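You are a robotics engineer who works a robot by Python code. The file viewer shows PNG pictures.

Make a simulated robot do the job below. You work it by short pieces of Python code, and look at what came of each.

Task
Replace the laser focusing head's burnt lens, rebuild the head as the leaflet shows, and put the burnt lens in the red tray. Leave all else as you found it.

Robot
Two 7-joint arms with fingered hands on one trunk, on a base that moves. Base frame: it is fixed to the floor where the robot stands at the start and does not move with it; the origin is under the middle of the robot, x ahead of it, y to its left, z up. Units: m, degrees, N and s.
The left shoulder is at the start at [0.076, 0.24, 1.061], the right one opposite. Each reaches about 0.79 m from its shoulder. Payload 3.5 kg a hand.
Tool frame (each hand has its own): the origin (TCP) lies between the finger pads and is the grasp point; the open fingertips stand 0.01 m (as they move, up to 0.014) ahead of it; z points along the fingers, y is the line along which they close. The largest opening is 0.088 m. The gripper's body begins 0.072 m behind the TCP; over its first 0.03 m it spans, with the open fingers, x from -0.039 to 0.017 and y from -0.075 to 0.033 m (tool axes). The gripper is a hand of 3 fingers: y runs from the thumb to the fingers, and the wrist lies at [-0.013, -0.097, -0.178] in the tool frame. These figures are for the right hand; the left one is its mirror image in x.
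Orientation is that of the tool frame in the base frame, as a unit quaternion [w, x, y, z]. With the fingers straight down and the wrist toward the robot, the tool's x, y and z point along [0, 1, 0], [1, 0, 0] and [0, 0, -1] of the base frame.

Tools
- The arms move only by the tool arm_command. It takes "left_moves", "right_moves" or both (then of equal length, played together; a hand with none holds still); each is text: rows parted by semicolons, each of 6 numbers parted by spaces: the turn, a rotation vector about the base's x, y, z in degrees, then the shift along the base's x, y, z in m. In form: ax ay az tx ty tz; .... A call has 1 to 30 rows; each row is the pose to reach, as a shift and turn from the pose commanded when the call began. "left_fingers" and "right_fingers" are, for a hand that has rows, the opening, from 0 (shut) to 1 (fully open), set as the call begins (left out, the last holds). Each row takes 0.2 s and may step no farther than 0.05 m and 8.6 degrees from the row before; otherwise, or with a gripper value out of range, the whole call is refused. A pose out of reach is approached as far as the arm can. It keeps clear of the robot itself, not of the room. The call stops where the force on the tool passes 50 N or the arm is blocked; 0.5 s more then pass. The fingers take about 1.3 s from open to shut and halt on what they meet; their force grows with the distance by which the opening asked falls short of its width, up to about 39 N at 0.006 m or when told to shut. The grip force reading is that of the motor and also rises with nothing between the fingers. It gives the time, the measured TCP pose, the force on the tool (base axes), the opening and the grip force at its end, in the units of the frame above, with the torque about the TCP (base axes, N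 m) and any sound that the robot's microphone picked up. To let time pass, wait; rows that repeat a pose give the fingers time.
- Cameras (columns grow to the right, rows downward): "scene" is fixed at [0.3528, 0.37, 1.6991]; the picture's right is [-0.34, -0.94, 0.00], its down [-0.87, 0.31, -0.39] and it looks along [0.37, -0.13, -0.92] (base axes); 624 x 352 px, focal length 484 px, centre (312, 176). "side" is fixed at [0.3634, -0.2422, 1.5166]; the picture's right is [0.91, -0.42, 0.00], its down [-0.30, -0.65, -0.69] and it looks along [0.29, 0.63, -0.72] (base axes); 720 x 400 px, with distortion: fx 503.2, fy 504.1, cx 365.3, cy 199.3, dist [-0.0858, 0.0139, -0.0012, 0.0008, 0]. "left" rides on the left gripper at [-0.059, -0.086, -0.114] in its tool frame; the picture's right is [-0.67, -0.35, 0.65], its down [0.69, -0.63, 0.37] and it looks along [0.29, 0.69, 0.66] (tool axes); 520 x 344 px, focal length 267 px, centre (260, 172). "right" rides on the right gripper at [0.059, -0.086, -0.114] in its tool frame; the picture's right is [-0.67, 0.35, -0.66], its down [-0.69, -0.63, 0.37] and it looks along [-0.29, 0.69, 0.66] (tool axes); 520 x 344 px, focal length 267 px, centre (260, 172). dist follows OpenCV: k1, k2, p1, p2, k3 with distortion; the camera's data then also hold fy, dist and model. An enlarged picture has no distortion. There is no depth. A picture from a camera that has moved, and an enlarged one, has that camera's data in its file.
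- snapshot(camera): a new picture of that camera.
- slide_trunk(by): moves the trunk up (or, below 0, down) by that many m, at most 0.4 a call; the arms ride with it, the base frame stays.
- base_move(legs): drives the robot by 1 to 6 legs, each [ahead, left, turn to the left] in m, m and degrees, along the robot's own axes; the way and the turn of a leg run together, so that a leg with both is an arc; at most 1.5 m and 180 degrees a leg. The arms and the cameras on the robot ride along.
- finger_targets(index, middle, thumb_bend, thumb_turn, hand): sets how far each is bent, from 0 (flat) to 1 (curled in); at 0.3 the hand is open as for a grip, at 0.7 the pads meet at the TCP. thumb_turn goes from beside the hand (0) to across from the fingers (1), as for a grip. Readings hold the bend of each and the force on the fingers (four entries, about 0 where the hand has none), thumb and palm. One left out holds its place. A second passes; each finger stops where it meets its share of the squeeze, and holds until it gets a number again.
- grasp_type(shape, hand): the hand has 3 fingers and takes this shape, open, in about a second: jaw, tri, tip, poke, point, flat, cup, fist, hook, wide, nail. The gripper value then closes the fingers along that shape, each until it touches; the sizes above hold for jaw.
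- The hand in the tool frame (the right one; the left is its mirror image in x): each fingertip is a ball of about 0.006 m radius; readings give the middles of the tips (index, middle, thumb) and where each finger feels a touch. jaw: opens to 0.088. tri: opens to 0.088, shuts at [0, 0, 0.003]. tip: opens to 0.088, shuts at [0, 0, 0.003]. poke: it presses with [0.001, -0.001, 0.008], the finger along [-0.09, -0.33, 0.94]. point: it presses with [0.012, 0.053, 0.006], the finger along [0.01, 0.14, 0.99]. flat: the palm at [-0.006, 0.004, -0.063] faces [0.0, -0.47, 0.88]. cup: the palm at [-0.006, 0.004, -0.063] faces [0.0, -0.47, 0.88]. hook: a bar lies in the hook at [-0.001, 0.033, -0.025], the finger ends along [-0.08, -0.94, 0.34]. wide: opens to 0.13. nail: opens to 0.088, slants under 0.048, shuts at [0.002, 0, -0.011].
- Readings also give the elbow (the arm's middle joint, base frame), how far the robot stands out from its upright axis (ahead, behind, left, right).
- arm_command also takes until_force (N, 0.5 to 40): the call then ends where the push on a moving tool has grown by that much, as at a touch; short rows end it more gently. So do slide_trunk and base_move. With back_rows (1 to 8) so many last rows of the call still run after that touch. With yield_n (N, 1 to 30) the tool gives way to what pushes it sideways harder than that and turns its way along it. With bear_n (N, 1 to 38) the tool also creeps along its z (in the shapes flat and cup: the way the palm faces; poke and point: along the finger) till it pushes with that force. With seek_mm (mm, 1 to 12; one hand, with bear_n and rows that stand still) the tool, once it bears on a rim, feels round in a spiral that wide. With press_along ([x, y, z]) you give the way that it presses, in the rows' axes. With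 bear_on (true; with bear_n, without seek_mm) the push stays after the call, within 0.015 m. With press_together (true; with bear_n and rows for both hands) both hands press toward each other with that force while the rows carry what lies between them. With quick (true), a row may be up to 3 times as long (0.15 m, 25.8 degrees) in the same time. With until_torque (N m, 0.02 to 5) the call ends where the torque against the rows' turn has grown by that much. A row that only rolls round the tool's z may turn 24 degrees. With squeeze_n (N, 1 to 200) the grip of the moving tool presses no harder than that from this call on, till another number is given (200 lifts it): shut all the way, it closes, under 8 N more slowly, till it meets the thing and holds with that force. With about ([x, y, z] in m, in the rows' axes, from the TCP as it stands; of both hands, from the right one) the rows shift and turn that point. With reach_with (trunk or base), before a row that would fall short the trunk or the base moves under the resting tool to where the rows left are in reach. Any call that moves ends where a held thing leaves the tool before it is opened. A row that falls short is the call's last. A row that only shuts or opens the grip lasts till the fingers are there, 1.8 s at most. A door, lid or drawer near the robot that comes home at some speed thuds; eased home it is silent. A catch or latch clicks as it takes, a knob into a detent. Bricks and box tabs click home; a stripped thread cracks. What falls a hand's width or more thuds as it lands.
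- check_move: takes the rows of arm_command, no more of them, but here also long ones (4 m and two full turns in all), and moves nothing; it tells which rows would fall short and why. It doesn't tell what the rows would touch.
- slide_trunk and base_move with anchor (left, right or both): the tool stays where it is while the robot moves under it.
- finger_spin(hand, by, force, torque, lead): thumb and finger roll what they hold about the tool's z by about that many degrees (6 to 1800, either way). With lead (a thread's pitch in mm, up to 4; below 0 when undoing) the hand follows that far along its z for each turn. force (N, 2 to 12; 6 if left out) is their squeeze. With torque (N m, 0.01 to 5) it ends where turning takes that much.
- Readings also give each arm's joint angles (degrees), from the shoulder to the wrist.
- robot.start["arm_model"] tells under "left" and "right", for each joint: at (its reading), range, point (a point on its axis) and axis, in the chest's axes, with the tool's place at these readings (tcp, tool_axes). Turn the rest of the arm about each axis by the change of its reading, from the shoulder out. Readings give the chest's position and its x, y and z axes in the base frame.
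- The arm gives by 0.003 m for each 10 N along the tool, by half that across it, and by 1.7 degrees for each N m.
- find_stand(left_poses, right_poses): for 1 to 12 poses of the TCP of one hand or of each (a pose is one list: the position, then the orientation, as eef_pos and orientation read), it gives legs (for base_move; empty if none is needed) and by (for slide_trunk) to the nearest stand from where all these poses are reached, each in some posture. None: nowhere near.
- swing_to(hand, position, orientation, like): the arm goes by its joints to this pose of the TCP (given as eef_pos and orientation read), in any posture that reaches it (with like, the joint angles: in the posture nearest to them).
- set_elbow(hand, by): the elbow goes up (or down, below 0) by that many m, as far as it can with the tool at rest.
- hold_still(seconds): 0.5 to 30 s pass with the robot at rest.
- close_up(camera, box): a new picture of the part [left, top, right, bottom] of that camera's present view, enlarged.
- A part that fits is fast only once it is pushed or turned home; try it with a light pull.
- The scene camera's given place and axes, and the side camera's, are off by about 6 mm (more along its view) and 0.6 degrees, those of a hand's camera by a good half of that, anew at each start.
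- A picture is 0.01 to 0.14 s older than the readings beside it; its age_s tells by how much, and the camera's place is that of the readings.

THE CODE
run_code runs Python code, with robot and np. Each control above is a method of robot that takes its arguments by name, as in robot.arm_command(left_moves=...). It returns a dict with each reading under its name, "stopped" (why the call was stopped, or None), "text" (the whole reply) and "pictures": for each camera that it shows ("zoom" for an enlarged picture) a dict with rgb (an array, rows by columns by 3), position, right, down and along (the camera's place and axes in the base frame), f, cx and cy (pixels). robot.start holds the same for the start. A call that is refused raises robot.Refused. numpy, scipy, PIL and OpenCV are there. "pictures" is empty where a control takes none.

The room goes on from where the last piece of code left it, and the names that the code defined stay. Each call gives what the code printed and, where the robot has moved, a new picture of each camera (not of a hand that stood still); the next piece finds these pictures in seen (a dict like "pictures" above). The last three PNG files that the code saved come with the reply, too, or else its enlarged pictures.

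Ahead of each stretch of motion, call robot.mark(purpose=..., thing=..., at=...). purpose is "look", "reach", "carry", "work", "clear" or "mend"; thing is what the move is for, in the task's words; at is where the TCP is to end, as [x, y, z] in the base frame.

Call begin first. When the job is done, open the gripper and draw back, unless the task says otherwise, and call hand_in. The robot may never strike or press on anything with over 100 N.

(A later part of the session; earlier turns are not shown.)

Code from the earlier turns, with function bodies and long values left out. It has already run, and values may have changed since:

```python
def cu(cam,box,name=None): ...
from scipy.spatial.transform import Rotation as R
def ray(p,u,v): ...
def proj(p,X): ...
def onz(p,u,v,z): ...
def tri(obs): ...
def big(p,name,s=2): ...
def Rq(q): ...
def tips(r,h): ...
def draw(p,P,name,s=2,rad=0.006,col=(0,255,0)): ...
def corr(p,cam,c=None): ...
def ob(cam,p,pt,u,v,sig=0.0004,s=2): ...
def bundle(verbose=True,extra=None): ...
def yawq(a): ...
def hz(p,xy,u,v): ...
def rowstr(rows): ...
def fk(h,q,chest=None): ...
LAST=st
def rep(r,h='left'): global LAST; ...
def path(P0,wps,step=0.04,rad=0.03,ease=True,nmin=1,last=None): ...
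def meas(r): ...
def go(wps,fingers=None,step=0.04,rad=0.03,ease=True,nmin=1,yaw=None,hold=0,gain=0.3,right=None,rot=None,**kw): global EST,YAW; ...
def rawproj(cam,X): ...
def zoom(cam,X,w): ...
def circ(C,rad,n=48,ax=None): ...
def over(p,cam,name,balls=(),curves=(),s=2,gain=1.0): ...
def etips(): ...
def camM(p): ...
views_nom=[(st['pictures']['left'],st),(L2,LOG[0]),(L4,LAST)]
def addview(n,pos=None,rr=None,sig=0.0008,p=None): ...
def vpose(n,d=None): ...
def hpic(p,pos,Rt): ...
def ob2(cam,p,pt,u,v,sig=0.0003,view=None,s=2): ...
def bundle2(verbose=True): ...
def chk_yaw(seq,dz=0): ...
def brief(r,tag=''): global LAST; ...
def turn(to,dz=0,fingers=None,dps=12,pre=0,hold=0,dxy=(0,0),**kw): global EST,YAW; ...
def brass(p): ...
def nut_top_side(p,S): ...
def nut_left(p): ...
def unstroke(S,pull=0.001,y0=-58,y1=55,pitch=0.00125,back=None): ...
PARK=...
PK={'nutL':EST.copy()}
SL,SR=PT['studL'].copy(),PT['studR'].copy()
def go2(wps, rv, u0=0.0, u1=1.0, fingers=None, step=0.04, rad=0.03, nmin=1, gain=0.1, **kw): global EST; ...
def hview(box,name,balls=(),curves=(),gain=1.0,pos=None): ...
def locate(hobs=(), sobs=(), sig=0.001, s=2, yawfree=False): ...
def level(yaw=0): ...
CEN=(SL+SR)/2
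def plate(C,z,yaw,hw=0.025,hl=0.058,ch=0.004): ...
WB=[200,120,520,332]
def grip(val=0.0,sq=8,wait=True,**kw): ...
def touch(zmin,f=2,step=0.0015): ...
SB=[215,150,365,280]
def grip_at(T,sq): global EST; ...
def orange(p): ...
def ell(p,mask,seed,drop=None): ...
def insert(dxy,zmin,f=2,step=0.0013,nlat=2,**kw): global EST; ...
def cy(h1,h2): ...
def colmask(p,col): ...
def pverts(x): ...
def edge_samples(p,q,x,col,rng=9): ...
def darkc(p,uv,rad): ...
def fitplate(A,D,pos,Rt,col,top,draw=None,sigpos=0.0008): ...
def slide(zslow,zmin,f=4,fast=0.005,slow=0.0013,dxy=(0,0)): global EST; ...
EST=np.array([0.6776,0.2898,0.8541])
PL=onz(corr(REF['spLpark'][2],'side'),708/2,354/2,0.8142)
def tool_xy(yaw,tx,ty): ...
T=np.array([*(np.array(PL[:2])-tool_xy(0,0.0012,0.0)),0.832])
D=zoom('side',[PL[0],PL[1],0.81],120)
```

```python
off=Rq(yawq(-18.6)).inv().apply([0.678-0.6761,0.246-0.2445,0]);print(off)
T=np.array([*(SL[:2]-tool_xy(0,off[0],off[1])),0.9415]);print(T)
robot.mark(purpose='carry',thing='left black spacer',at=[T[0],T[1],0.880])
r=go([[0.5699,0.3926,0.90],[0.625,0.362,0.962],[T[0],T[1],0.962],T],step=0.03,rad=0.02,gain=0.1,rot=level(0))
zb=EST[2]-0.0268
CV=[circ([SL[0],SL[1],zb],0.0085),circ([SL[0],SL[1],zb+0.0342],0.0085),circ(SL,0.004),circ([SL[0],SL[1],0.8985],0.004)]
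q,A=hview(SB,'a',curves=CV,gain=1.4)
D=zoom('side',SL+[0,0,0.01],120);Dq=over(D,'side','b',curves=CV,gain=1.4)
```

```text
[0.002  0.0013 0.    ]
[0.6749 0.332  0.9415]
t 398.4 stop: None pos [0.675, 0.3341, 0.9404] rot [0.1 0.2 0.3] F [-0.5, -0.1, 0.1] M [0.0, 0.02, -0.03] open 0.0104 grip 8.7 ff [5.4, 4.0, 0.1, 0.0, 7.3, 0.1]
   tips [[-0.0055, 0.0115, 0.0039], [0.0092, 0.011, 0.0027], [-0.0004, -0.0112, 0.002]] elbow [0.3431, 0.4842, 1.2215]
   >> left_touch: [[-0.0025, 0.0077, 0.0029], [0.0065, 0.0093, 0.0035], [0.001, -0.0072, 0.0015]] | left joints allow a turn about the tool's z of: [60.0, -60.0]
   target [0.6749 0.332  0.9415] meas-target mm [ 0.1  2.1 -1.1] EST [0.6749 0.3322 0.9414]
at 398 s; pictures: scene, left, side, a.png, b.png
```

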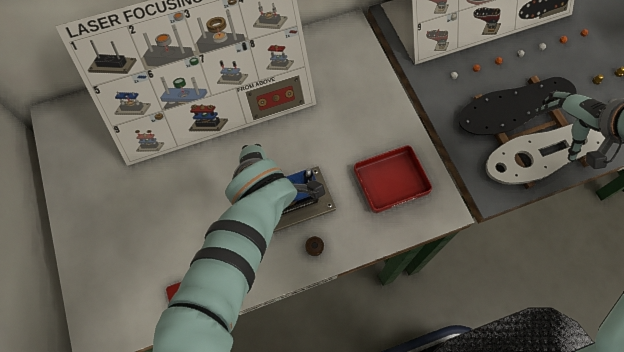

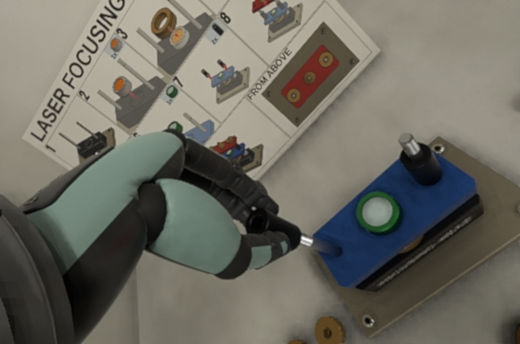

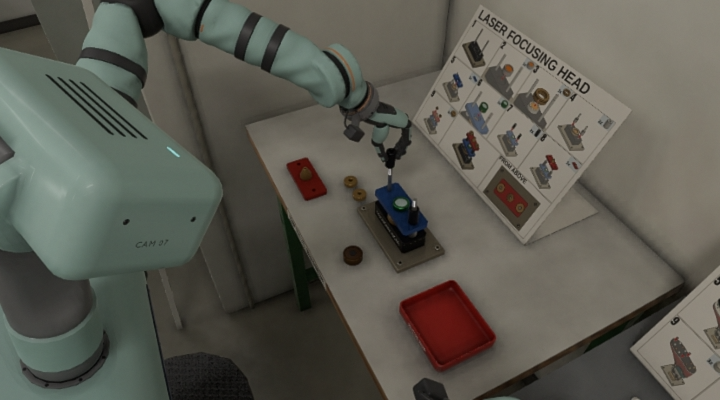

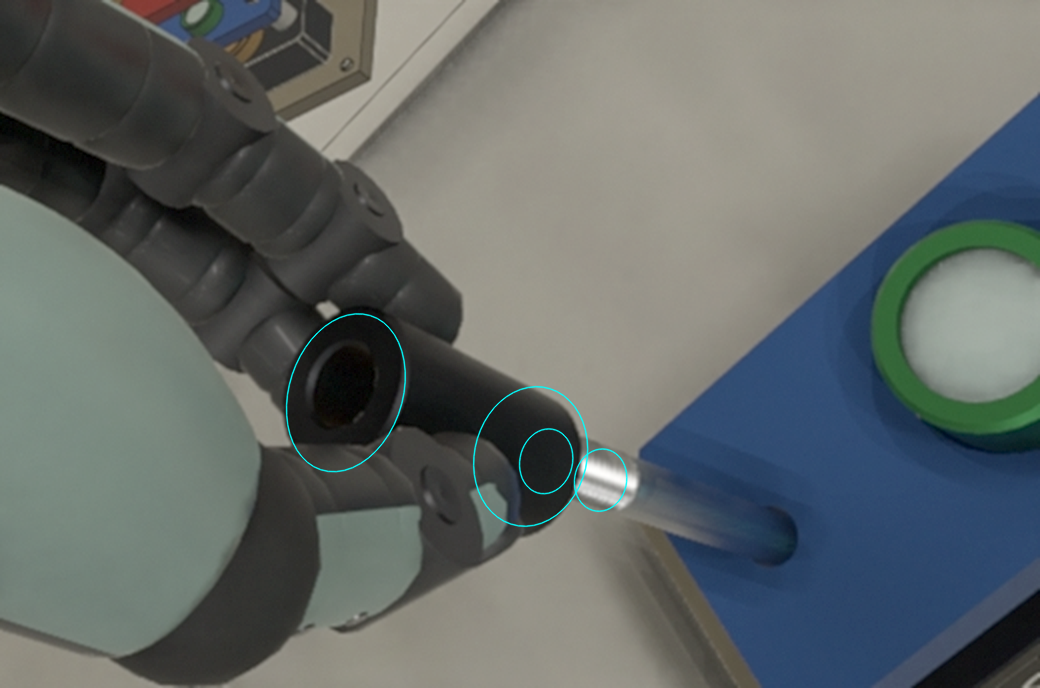

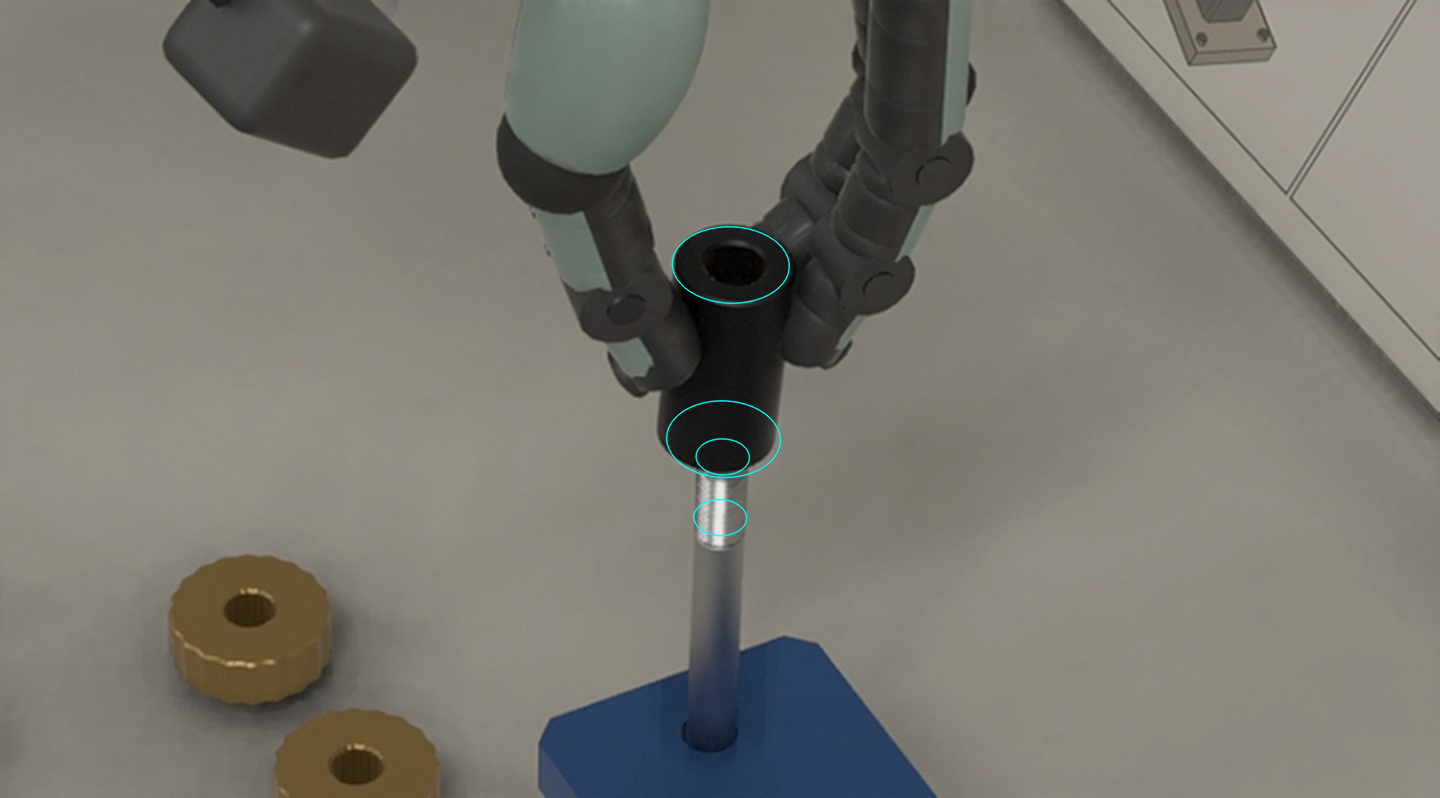

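```python
b1,_=tri([(Dq,718/2,434/2),(q,(524-2)/2,(460+5)/2)]);b0,_=tri([(Dq,723/2,439/2),(q,531/2,456/2)])
print((b1-b0)*1000,_)
d=np.clip(-(b1-b0)[:2],-0.001,0.001)*0.8;print(d)
r=insert(d,0.929,f=3,step=0.0013,nlat=2)
if not r['stopped']:
    r=slide(0.886,0.875,f=4)
D=zoom('side',SL-[0,0,0.02],130);big(D,'a')
```

```text
[ 0.1834  1.9039 -0.5871] [0.0001, 0.0001]
[-0.0001 -0.0008]
t 400.7 stop: None pos [0.675, 0.3326, 0.9284] rot [0.  0.2 0.3] F [0.5, -0.2, 0.0] M [0.0, -0.01, 0.03] open 0.0105 grip 9.2 ff [5.6, 2.5, 0.0, 0.1, 7.4, 0.0]
   tips [[-0.0062, 0.0105, 0.0033], [0.01, 0.0116, 0.003], [0.0004, -0.0108, 0.0016]] elbow [0.3499, 0.4806, 1.2175]
   >> left_touch: [[-0.0038, 0.0085, 0.0029], [0.006, 0.0094, 0.0038], [0.0008, -0.0069, 0.002]] | left joints allow a turn about the tool's z of: [60.0, -60.0]
   EST [0.6747 0.3314 0.929 ]
t 404.7 stop: stopped in row 17 (left hand): the force on the tool changed by as much as was asked; the commanded pose now lies on the row's line, as far along as the tool got pos [0.6764, 0.3308, 0.8791] rot [0.  0.2 0.3] F [0.5, 0.3, 2.7] M [0.0, -0.04, -0.03] open 0.0101 grip 9.0 ff [6.0, 4.0, 0.0, 0.0, 7.7, 0.0]
   tips [[-0.0062, 0.0105, 0.0033], [0.0089, 0.0113, 0.0032], [-0.0003, -0.0112, 0.0016]] elbow [0.3664, 0.4723, 1.2126]
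   >> left_touch: [[-0.0043, 0.0078, 0.0032], [0.0063, 0.008, 0.0044], [0.0001, -0.0072, 0.0017]] | left joints allow a turn about the tool's z of: [10.0, -50.0] | stopped in row 17 (left hand): the force on the tool changed by as much as was asked; the commanded pose now lies on the row's line, as far along as the tool got
   EST [0.6747 0.3314 0.8791]
at 405 s; pictures: scene, left, side, a.png
```

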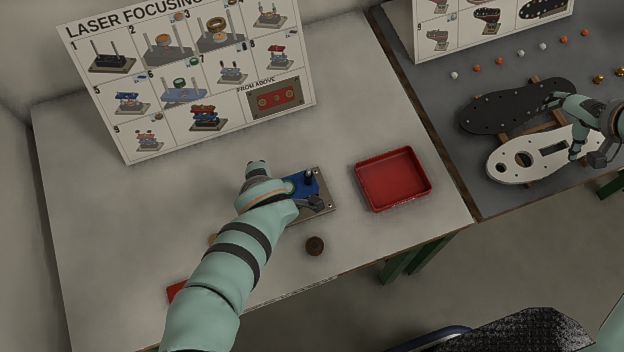

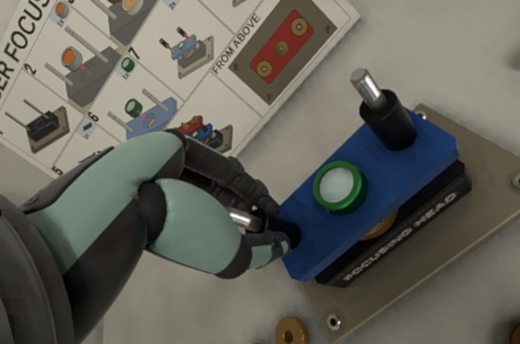

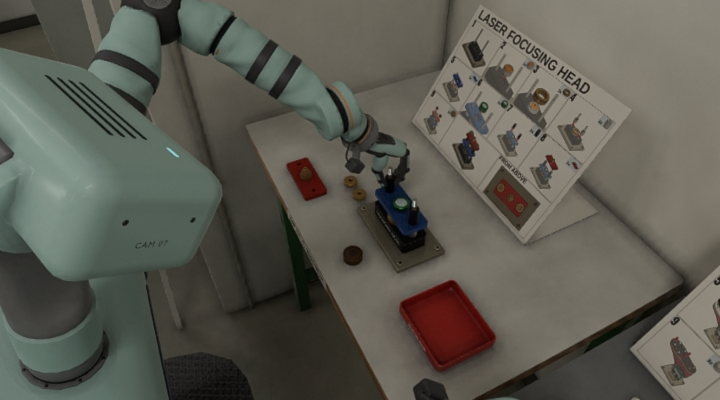

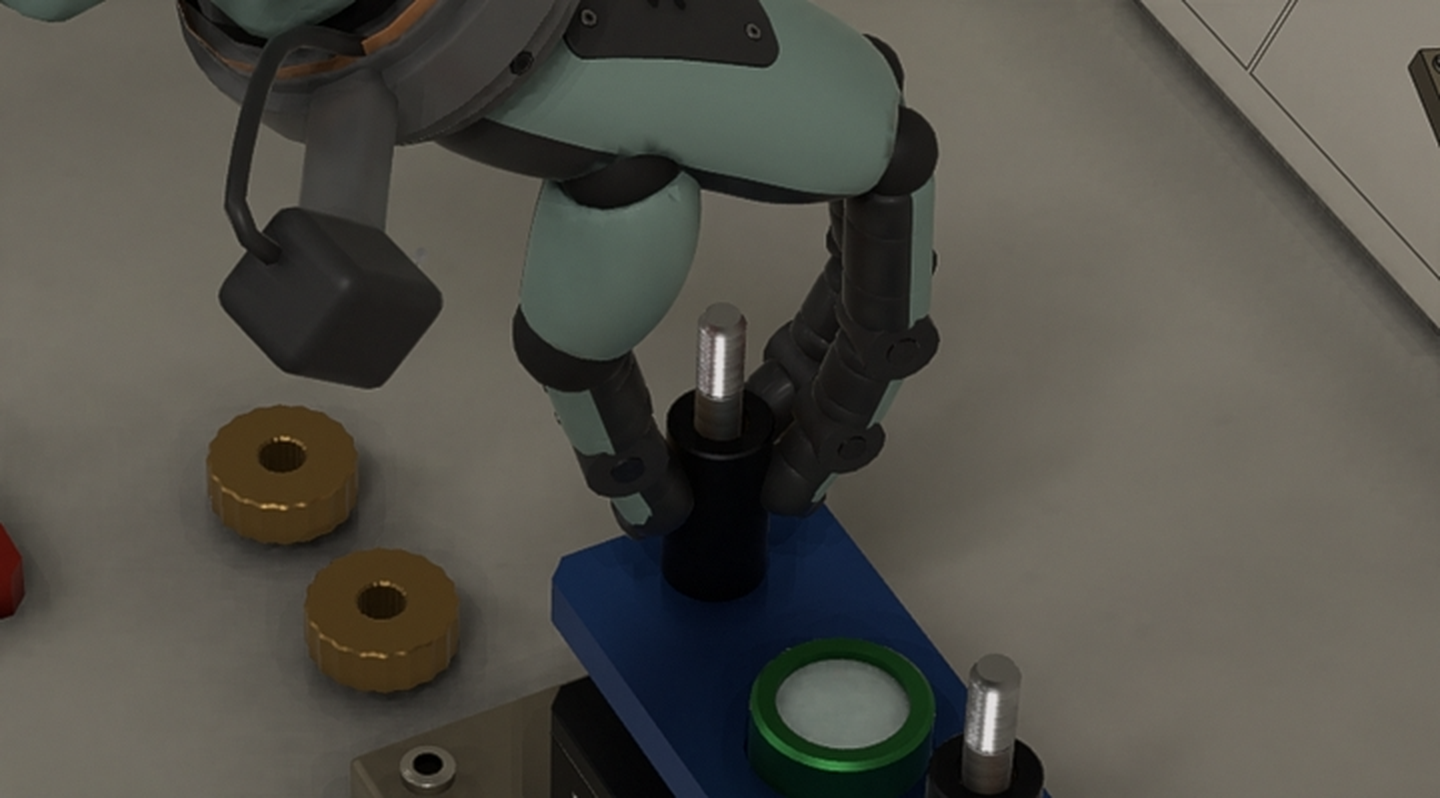

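```python
print(PK,PARK)
D=zoom('side',[0.568,0.5,0.79],120);Dq=over(D,'side','a',gain=1.5)
print(proj(Dq,[0.568-0.0008,0.544,0.79])*2,proj(Dq,[0.568+0.0008,0.456,0.79])*2)
```

```text
{'nutL': array([0.645 , 0.405 , 0.7936]), 'nutR': array([0.645 , 0.447 , 0.7922]), 'red': array([0.5699, 0.5001, 0.7913]), 'spL': array([0.5721, 0.39  , 0.8062]), 'spR': array([0.5716, 0.21  , 0.8063]), 'blue': array([0.7246, 0.46  , 0.7899]), 'ring': array([0.5714, 0.3289, 0.7914]), 'burnt': array([0.5719, 0.2677, 0.796 ])} {'nutL': (0.645, 0.405), 'nutR': (0.645, 0.447), 'red': (0.57, 0.5), 'blue': (0.725, 0.46), 'spR': (0.572, 0.21), 'burnt': (0.572, 0.268), 'ring': (0.572, 0.328), 'spL': (0.572, 0.39)}
[644.5825 253.9093] [827.7476 562.7129]
at 405 s; pictures: a.png
```

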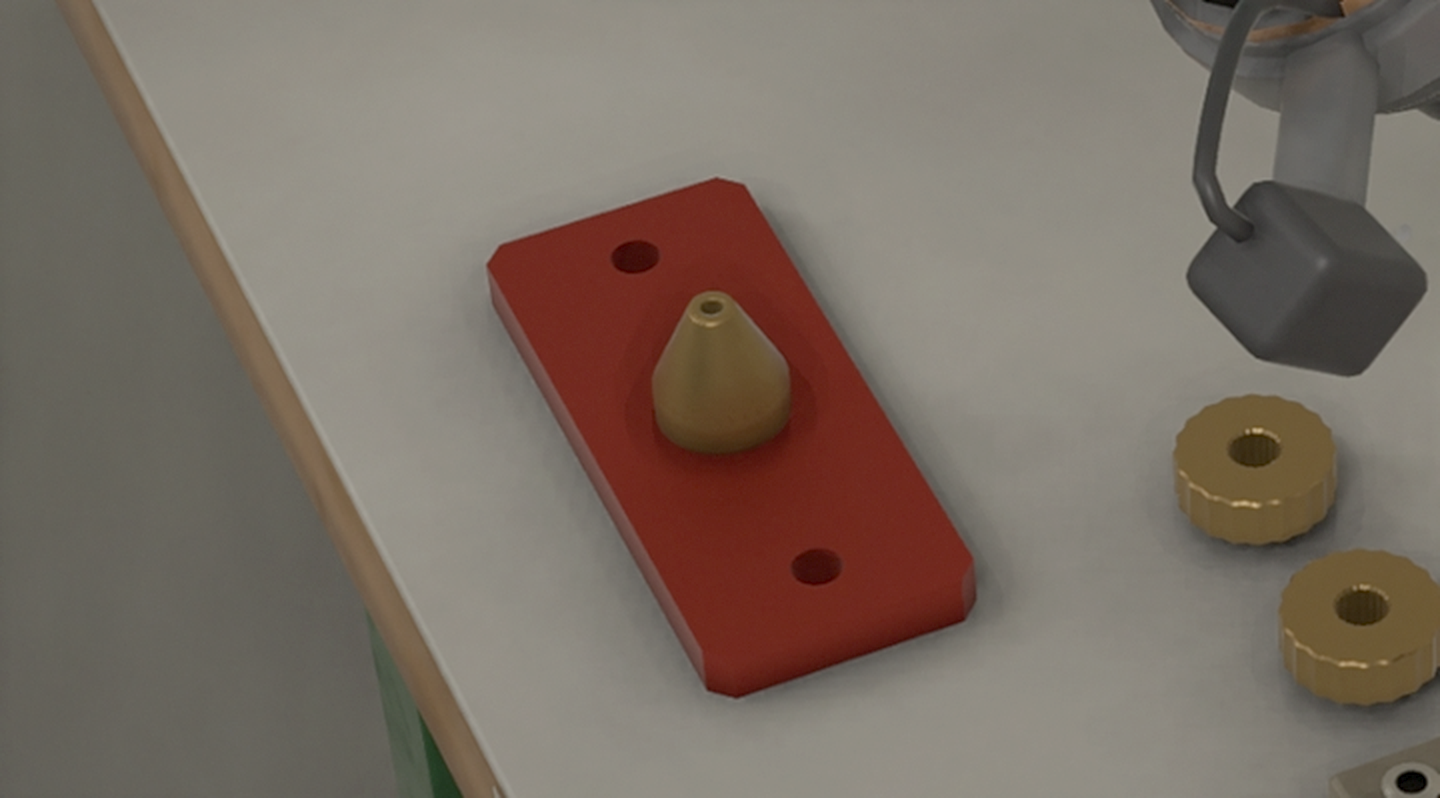

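```python
h1=onz(Dq,635/2,256.5/2,0.79);h2=onz(Dq,816.5/2,566/2,0.79);C,yw=cy(h1,h2);print(C,yw,np.linalg.norm(h1-h2))
NL=onz(Dq,1362/2,606/2,0.793);NR=onz(Dq,1254/2,448/2,0.793);print('nuts',NL,NR)
robot.mark(purpose='clear',thing='left black spacer',at=[0.675,0.3315,0.94])
r=grip(0.32,9)
T=np.array([C[0]+0.0016,C[1]-0.0003,0.826])
robot.mark(purpose='reach',thing='red nozzle plate',at=[T[0],T[1],0.791])
r=go2([[0.675,0.3315,0.945],[T[0]+0.01,T[1]-0.015,0.90],T],level(1.1),u0=0.2,u1=0.85,step=0.035,rad=0.025,fingers=0.72);YAW=1.1
CR=C.copy()
q,A=hview(WB,'a',curves=[plate(C,0.79,yw)],gain=1.4)
D=zoom('side',[C[0],C[1],0.80],130);Dq=over(D,'side','b',curves=[plate(C,0.79,yw)],gain=1.4)
```

```text
[0.5661 0.5001 0.79  ] 0.8929510162301876 0.08801457453562136
nuts [0.6462 0.4046 0.793 ] [0.6452 0.4478 0.793 ]
grip t 406.0  pos [0.6759, 0.332, 0.8786] rot [0.  0.2 0.3] F [-0.1, 0.0, -0.4] M [-0.02, 0.0, 0.02] op 0.0273 g 0.0 ff [0.1, 0.0, 0.0] left_mean force: [-0.09, 0.19, 0.73]
t 409.7 stop: None pos [0.5679, 0.4999, 0.8262] rot [-0.2 -0.2  0.6] F [0.3, 0.0, 0.7] M [0.03, 0.01, 0.04] open 0.0636 grip 0.1 ff [0.1, 0.1, 0.1, 0.0, 0.0, 0.0]
   tips [[-0.0047, 0.0371, 0.0028], [0.0087, 0.0372, 0.0038], [0.0005, -0.0388, 0.0026]] elbow [0.2061, 0.5669, 1.1072]
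   >> left joints allow a turn about the tool's z of: [0.0, -110.0]
   target [0.5677 0.4998 0.826 ] meas-target mm [0.2 0.1 0.2] EST [0.5677 0.4998 0.826 ]
Traceback (most recent call last):
  File "code79", line 9, in <module>
    q,A=hview(WB,'a',curves=[plate(C,0.79,yw)],gain=1.4)
        ~~~~~^^^^^^^^^^^^^^^^^^^^^^^^^^^^^^^^^^^^^^^^^^^
  File "code29", line 20, in hview
    return over(hpic(p,EST if pos is None else pos,Rt),'left',name,balls,curves,gain=gain),p
                ~~~~^^^^^^^^^^^^^^^^^^^^^^^^^^^^^^^^^^
  File "code19", line 17, in hpic
    q=dict(p);q['position']=pos+Rt.apply(CP);q['right'],q['down'],q['along']=(Rt*CR).as_matrix().T;return q
                                                                              ~~^~~
TypeError: Argument 'other' has incorrect type (expected scipy.spatial.transform._rotation.Rotation, got numpy.ndarray)
at 410 s; pictures: scene, left, side, 578_zoom.png
```

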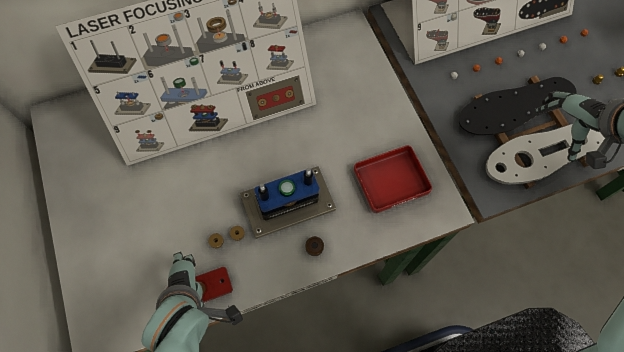

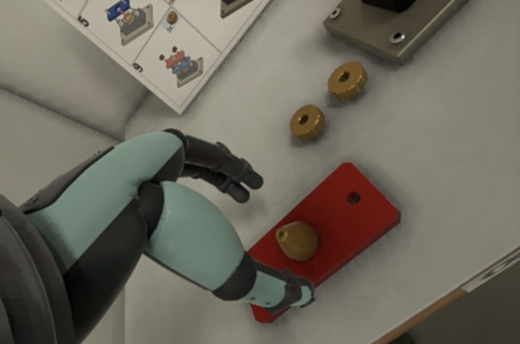

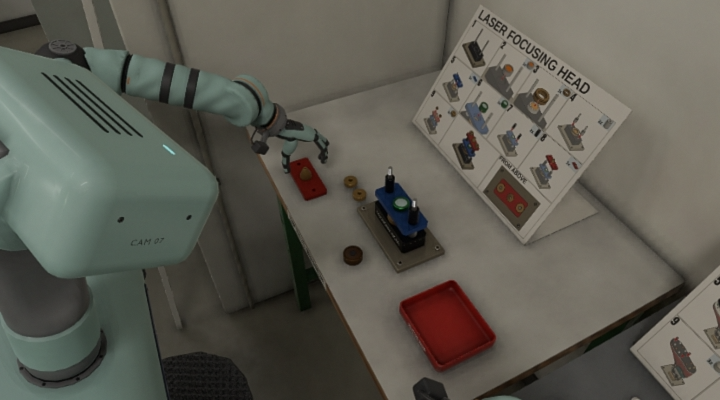

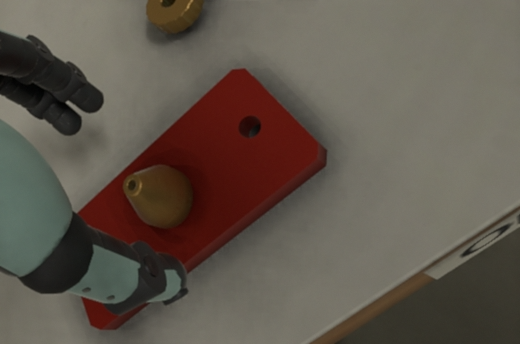

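```python
CRED=C.copy()
CR=R.concatenate([Rq(rr['left_orientation']).inv()*R.from_matrix(camM(p)) for p,rr in views_nom]).mean();print(CR.as_matrix().T)
q,A=hview(WB,'a',curves=[plate(CRED,0.79,yw)],gain=1.4)
D=zoom('side',[C[0],C[1],0.80],130);Dq=over(D,'side','b',curves=[plate(CRED,0.79,yw)],gain=1.4)
```

```text
[[-0.6704 -0.3472  0.6557]
 [ 0.6847 -0.6299  0.3665]
 [ 0.2858  0.6947  0.6601]]
at 410 s; pictures: a.png, b.png
```

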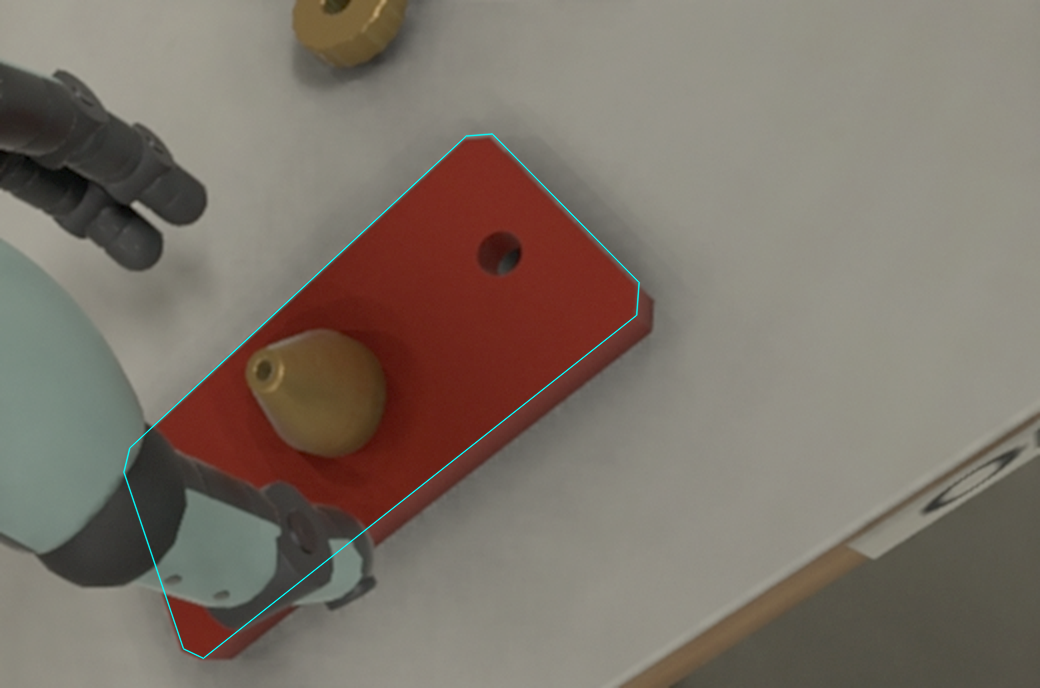

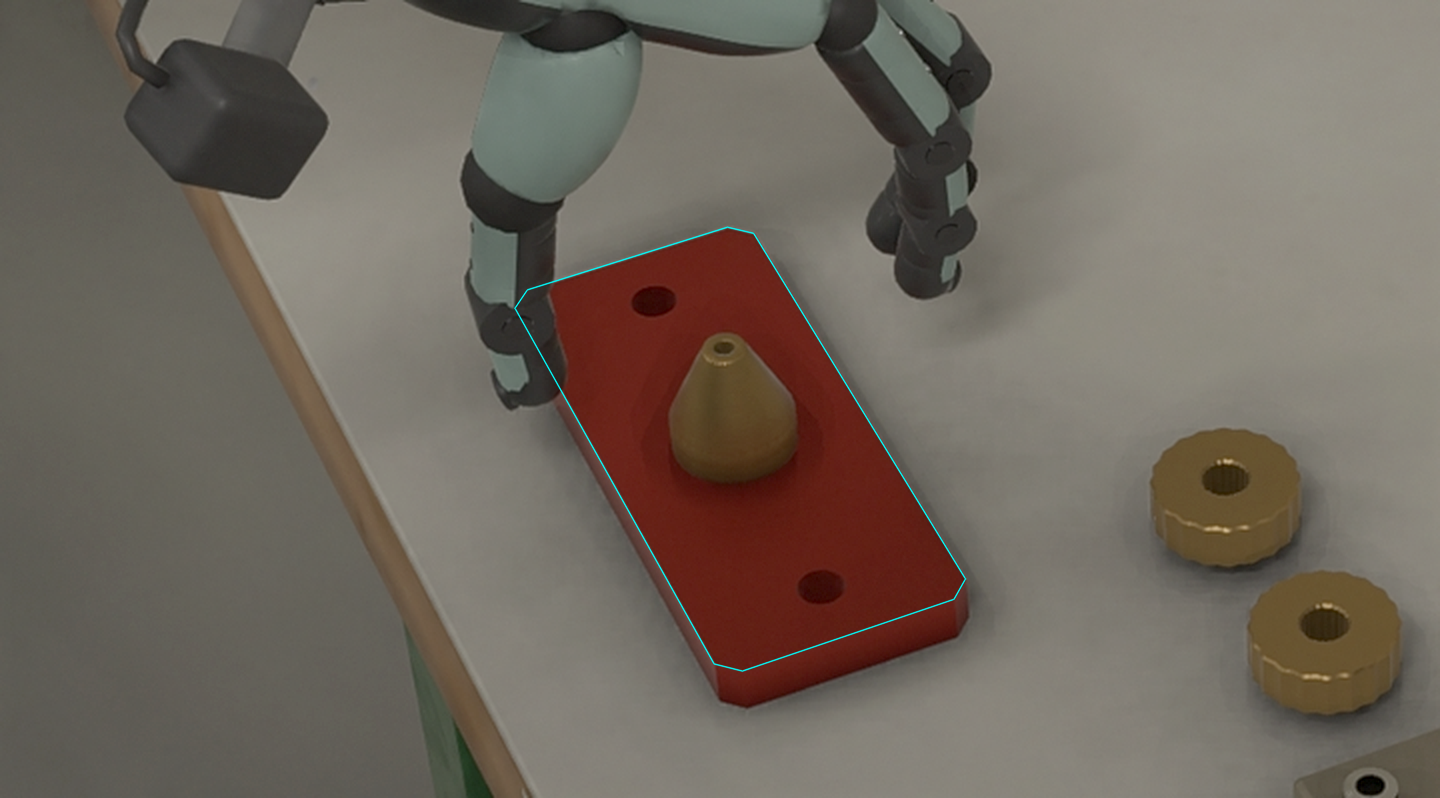

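```python
r=go([[EST[0],EST[1],0.7908]],step=0.008,until_force=5,gain=0.1,rot=level(1.1)*0.7)
r=grip(0,16)
q,A=hview(WB,'a',curves=[plate(CRED,0.79,yw)],gain=1.4)
D=zoom('side',[C[0],C[1],0.80],130);Dq=over(D,'side','b',curves=[plate(CRED,0.79,yw)],gain=1.4)
```

```text
t 411.8 stop: None pos [0.568, 0.5008, 0.7897] rot [ 0.1 -0.2  1.1] F [0.1, -0.3, 0.1] M [0.0, 0.01, -0.01] open 0.0636 grip 0.0 ff [0.0, 0.0, 0.1, 0.0, 0.0, 0.0]
   tips [[-0.0047, 0.0371, 0.0028], [0.0087, 0.0372, 0.0038], [0.0005, -0.0388, 0.0026]] elbow [0.2356, 0.5637, 1.131]
   >> left joints allow a turn about the tool's z of: [0.0, -80.0]
   target [0.5677 0.4998 0.7908] meas-target mm [ 0.3  1.  -1.1] EST [0.5677 0.4999 0.7907]
grip t 413.1  pos [0.5693, 0.5014, 0.7919] rot [ 0.1 -0.2  1.1] F [0.4, 0.1, 1.4] M [-0.01, -0.09, 0.01] op 0.0466 g 16.4 ff [1.0, 3.1, 2.5] left_mean force: [0.41, 0.25, 1.35] | left_touch: [[-0.005, 0.0213, 0.0026], [0.0079, 0.0229, 0.008], [0.0007, -0.0294, 0.0031]]
wait t 413.6  pos [0.5689, 0.5012, 0.7916] rot [ 0.1 -0.1  1.1] F [-0.6, -0.1, 1.6] M [-0.01, 0.01, -0.01] op 0.0426 g 16.4 ff [9.5, 5.8, 15.3] left_mean force: [-0.32, -0.02, 0.98] | left_touch: [[-0.0049, 0.0223, 0.004], [0.0101, 0.0226, 0.0036], [0.0005, -0.0285, 0.0033]]
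at 414 s; pictures: scene, left, side, a.png, b.png
```

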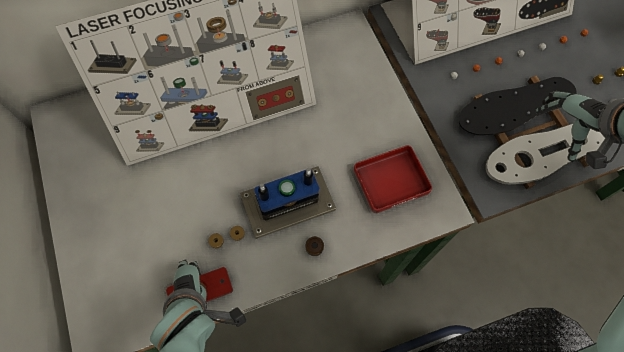

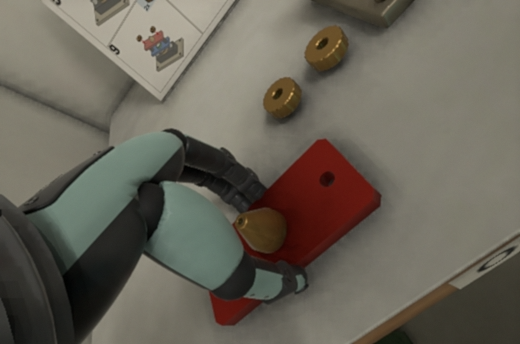

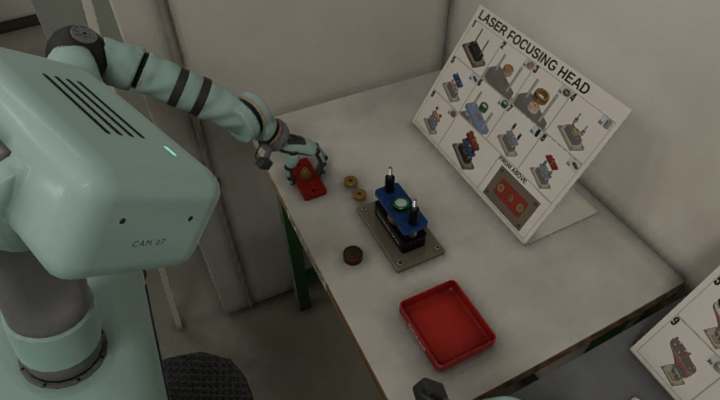

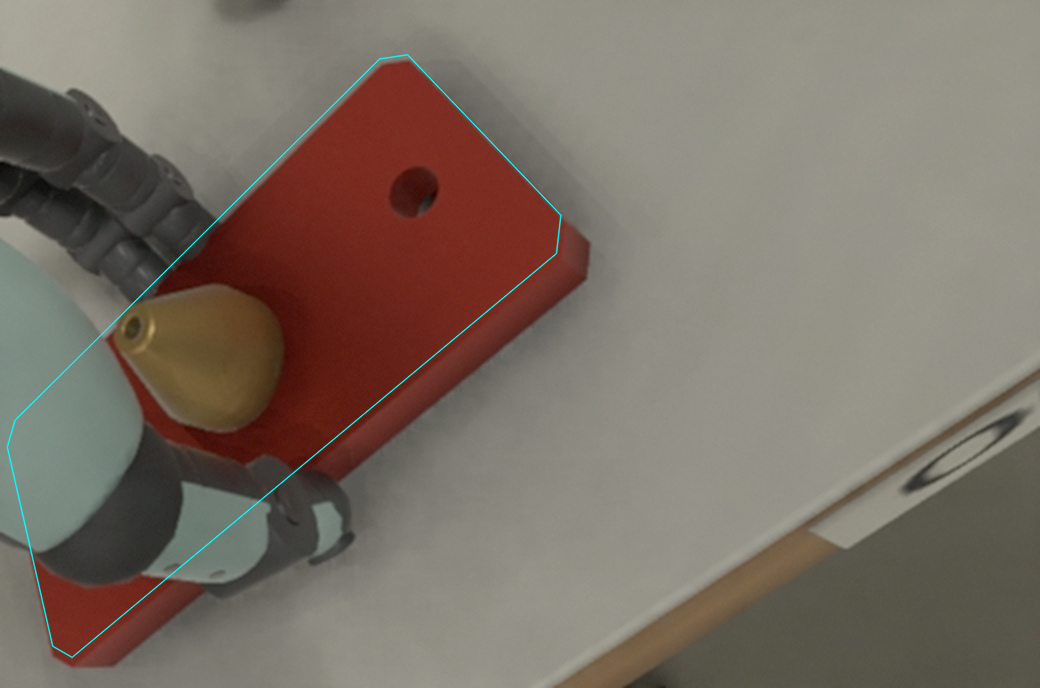

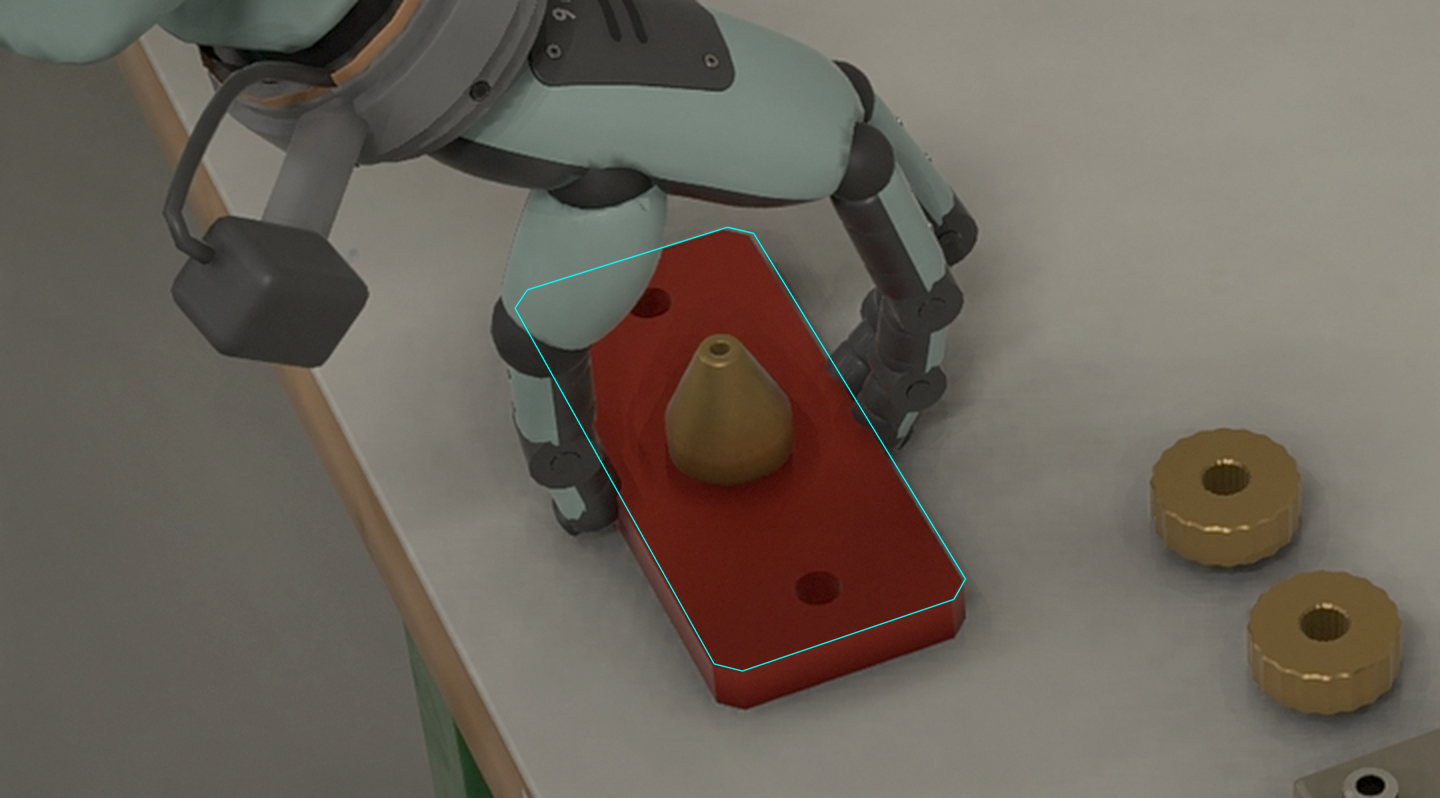

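```python
EST=np.array([0.5681,0.5004,0.7910])
T=np.array([CEN[0]+0.0025,CEN[1]+0.0002,0.9268])
robot.mark(purpose='carry',thing='red nozzle plate',at=[T[0],T[1],0.898])
r=go([[EST[0],EST[1],0.87],[0.61,0.43,0.95],[T[0],T[1],0.95],T],step=0.028,rad=0.02,gain=0.15,rot=level(1.25));YAW=1.25
A=cu('left',WB);D=zoom('side',[CEN[0],CEN[1],0.915],130)
x,hs=fitplate(A,D,EST,Rq(LAST['left_orientation']),'red',EST[2]-0.001,draw='ab')
```

```text
t 417.9 stop: None pos [0.6781, 0.2891, 0.9257] rot [-0.2  0.3  1.6] F [-0.7, 0.7, -1.0] M [-0.04, 0.02, -0.01] open 0.0421 grip 16.2 ff [9.4, 5.8, 0.1, 0.1, 15.2, 0.0]
   tips [[-0.0054, 0.0253, 0.0029], [0.0103, 0.0245, 0.003], [-0.0003, -0.0325, 0.0023]] elbow [0.3726, 0.4603, 1.2204]
   >> left_touch: [[-0.0043, 0.0221, 0.0027], [0.0107, 0.0214, 0.0025], [-0.001, -0.0286, 0.0033]] | left joints allow a turn about the tool's z of: [70.0, -40.0]
   target [0.6796 0.2902 0.9268] meas-target mm [-1.5 -1.1 -1.1] EST [0.6794 0.2901 0.9266]
n 202 197 top centre [0.6767 0.2893 0.9247] tilt,yaw-HY [1.0725 0.5178 0.5159] hand shift [ 0.2776 -1.2107 -0.6128]
   holes(bottom) - studs mm: L [-0.8193 -0.6139  4.5285] R [-0.0364 -0.5019  2.8583]
at 418 s; pictures: scene, left, side, a.png, b.png
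```

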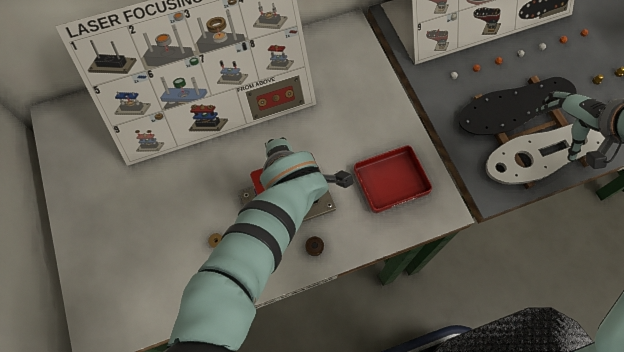

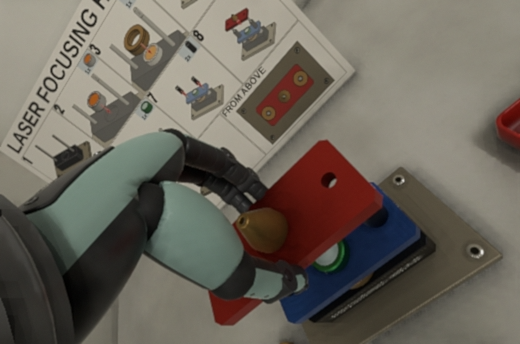

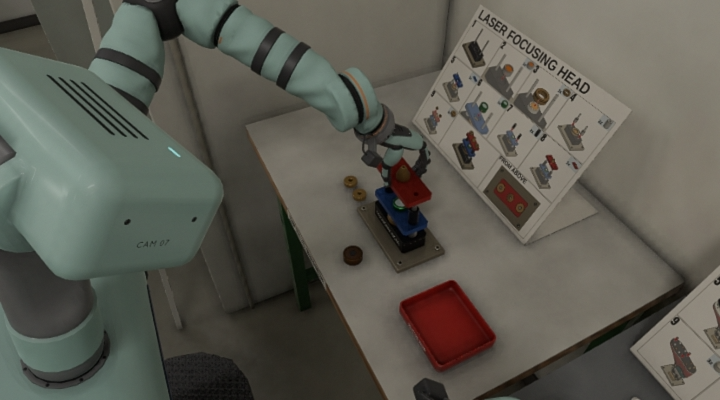

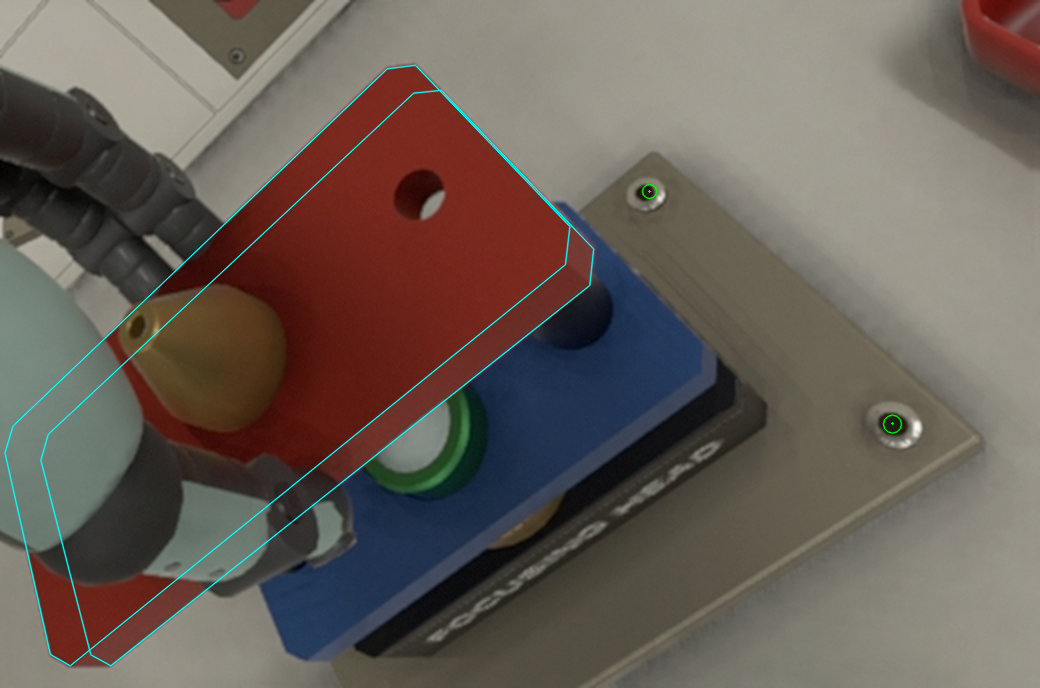

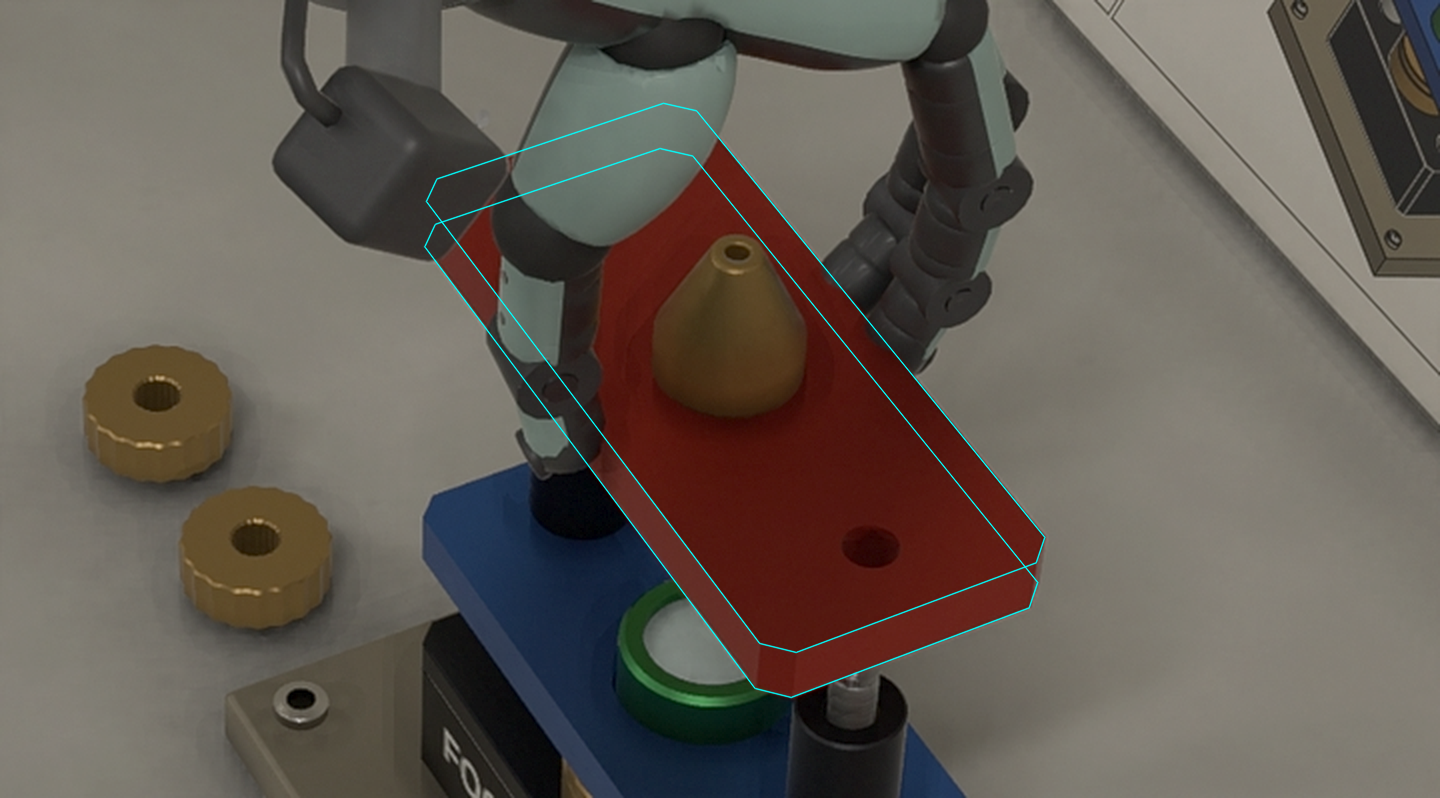

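```python
zmin=0.8945;n=int(np.ceil((EST[2]-zmin)/0.0014));rv=np.array([-0.7,-0.3,-0.45]);dxy=np.array([0.0004,0.0005])
rows=[[*(rv*min(1,(i+1)/2)),*(dxy*min(1,(i+1)/2)),(zmin-EST[2])*(i+1)/n] for i in range(n)]
r=rep(robot.arm_command(left_moves=rowstr(rows),until_force=5));m=meas(r)
EST=np.array([*(EST[:2]+dxy),m[2] if r['stopped'] else zmin]);YAW=1.1;print(EST)
A=cu('left',WB);D=zoom('side',[CEN[0],CEN[1],0.89],130)
x,hs=fitplate(A,D,EST,Rq(LAST['left_orientation']),'red',EST[2]-0.001,draw='ab')
```

```text
t 423.2 stop: stopped in row 23 (left hand): the force on the tool changed by as much as was asked; the commanded pose now lies on the row's line, as far along as the tool got pos [0.6801, 0.2887, 0.8976] rot [-0.4 -0.1  1.3] F [0.5, -0.1, -2.1] M [0.01, -0.01, 0.02] open 0.0388 grip 15.9 ff [10.3, 5.6, 0.0, 0.0, 15.9, 0.1]
   tips [[-0.0035, 0.0227, 0.0024], [0.0091, 0.0248, 0.0027], [0.0002, -0.0305, 0.0021]] elbow [0.3774, 0.4569, 1.2125]
   >> left_touch: [[-0.0039, 0.0223, 0.0029], [0.0095, 0.0218, 0.0023], [0.0004, -0.028, 0.002]] | left joints allow a turn about the tool's z of: [20.0, -30.0] | stopped in row 23 (left hand): the force on the tool changed by as much as was asked; the commanded pose now lies on the row's line, as far along as the tool got
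[0.6798 0.2906 0.8976]
n 196 193 top centre [0.6777 0.2908 0.8969] tilt,yaw-HY [ 0.3192  0.0103 -0.0269] hand shift [ 0.8978 -0.6311 -0.2443]
   holes(bottom) - studs mm: L [  0.6169   0.8038 -23.8156] R [  0.574    0.8814 -24.3177]
at 423 s; pictures: scene, left, side, a.png, b.png
```

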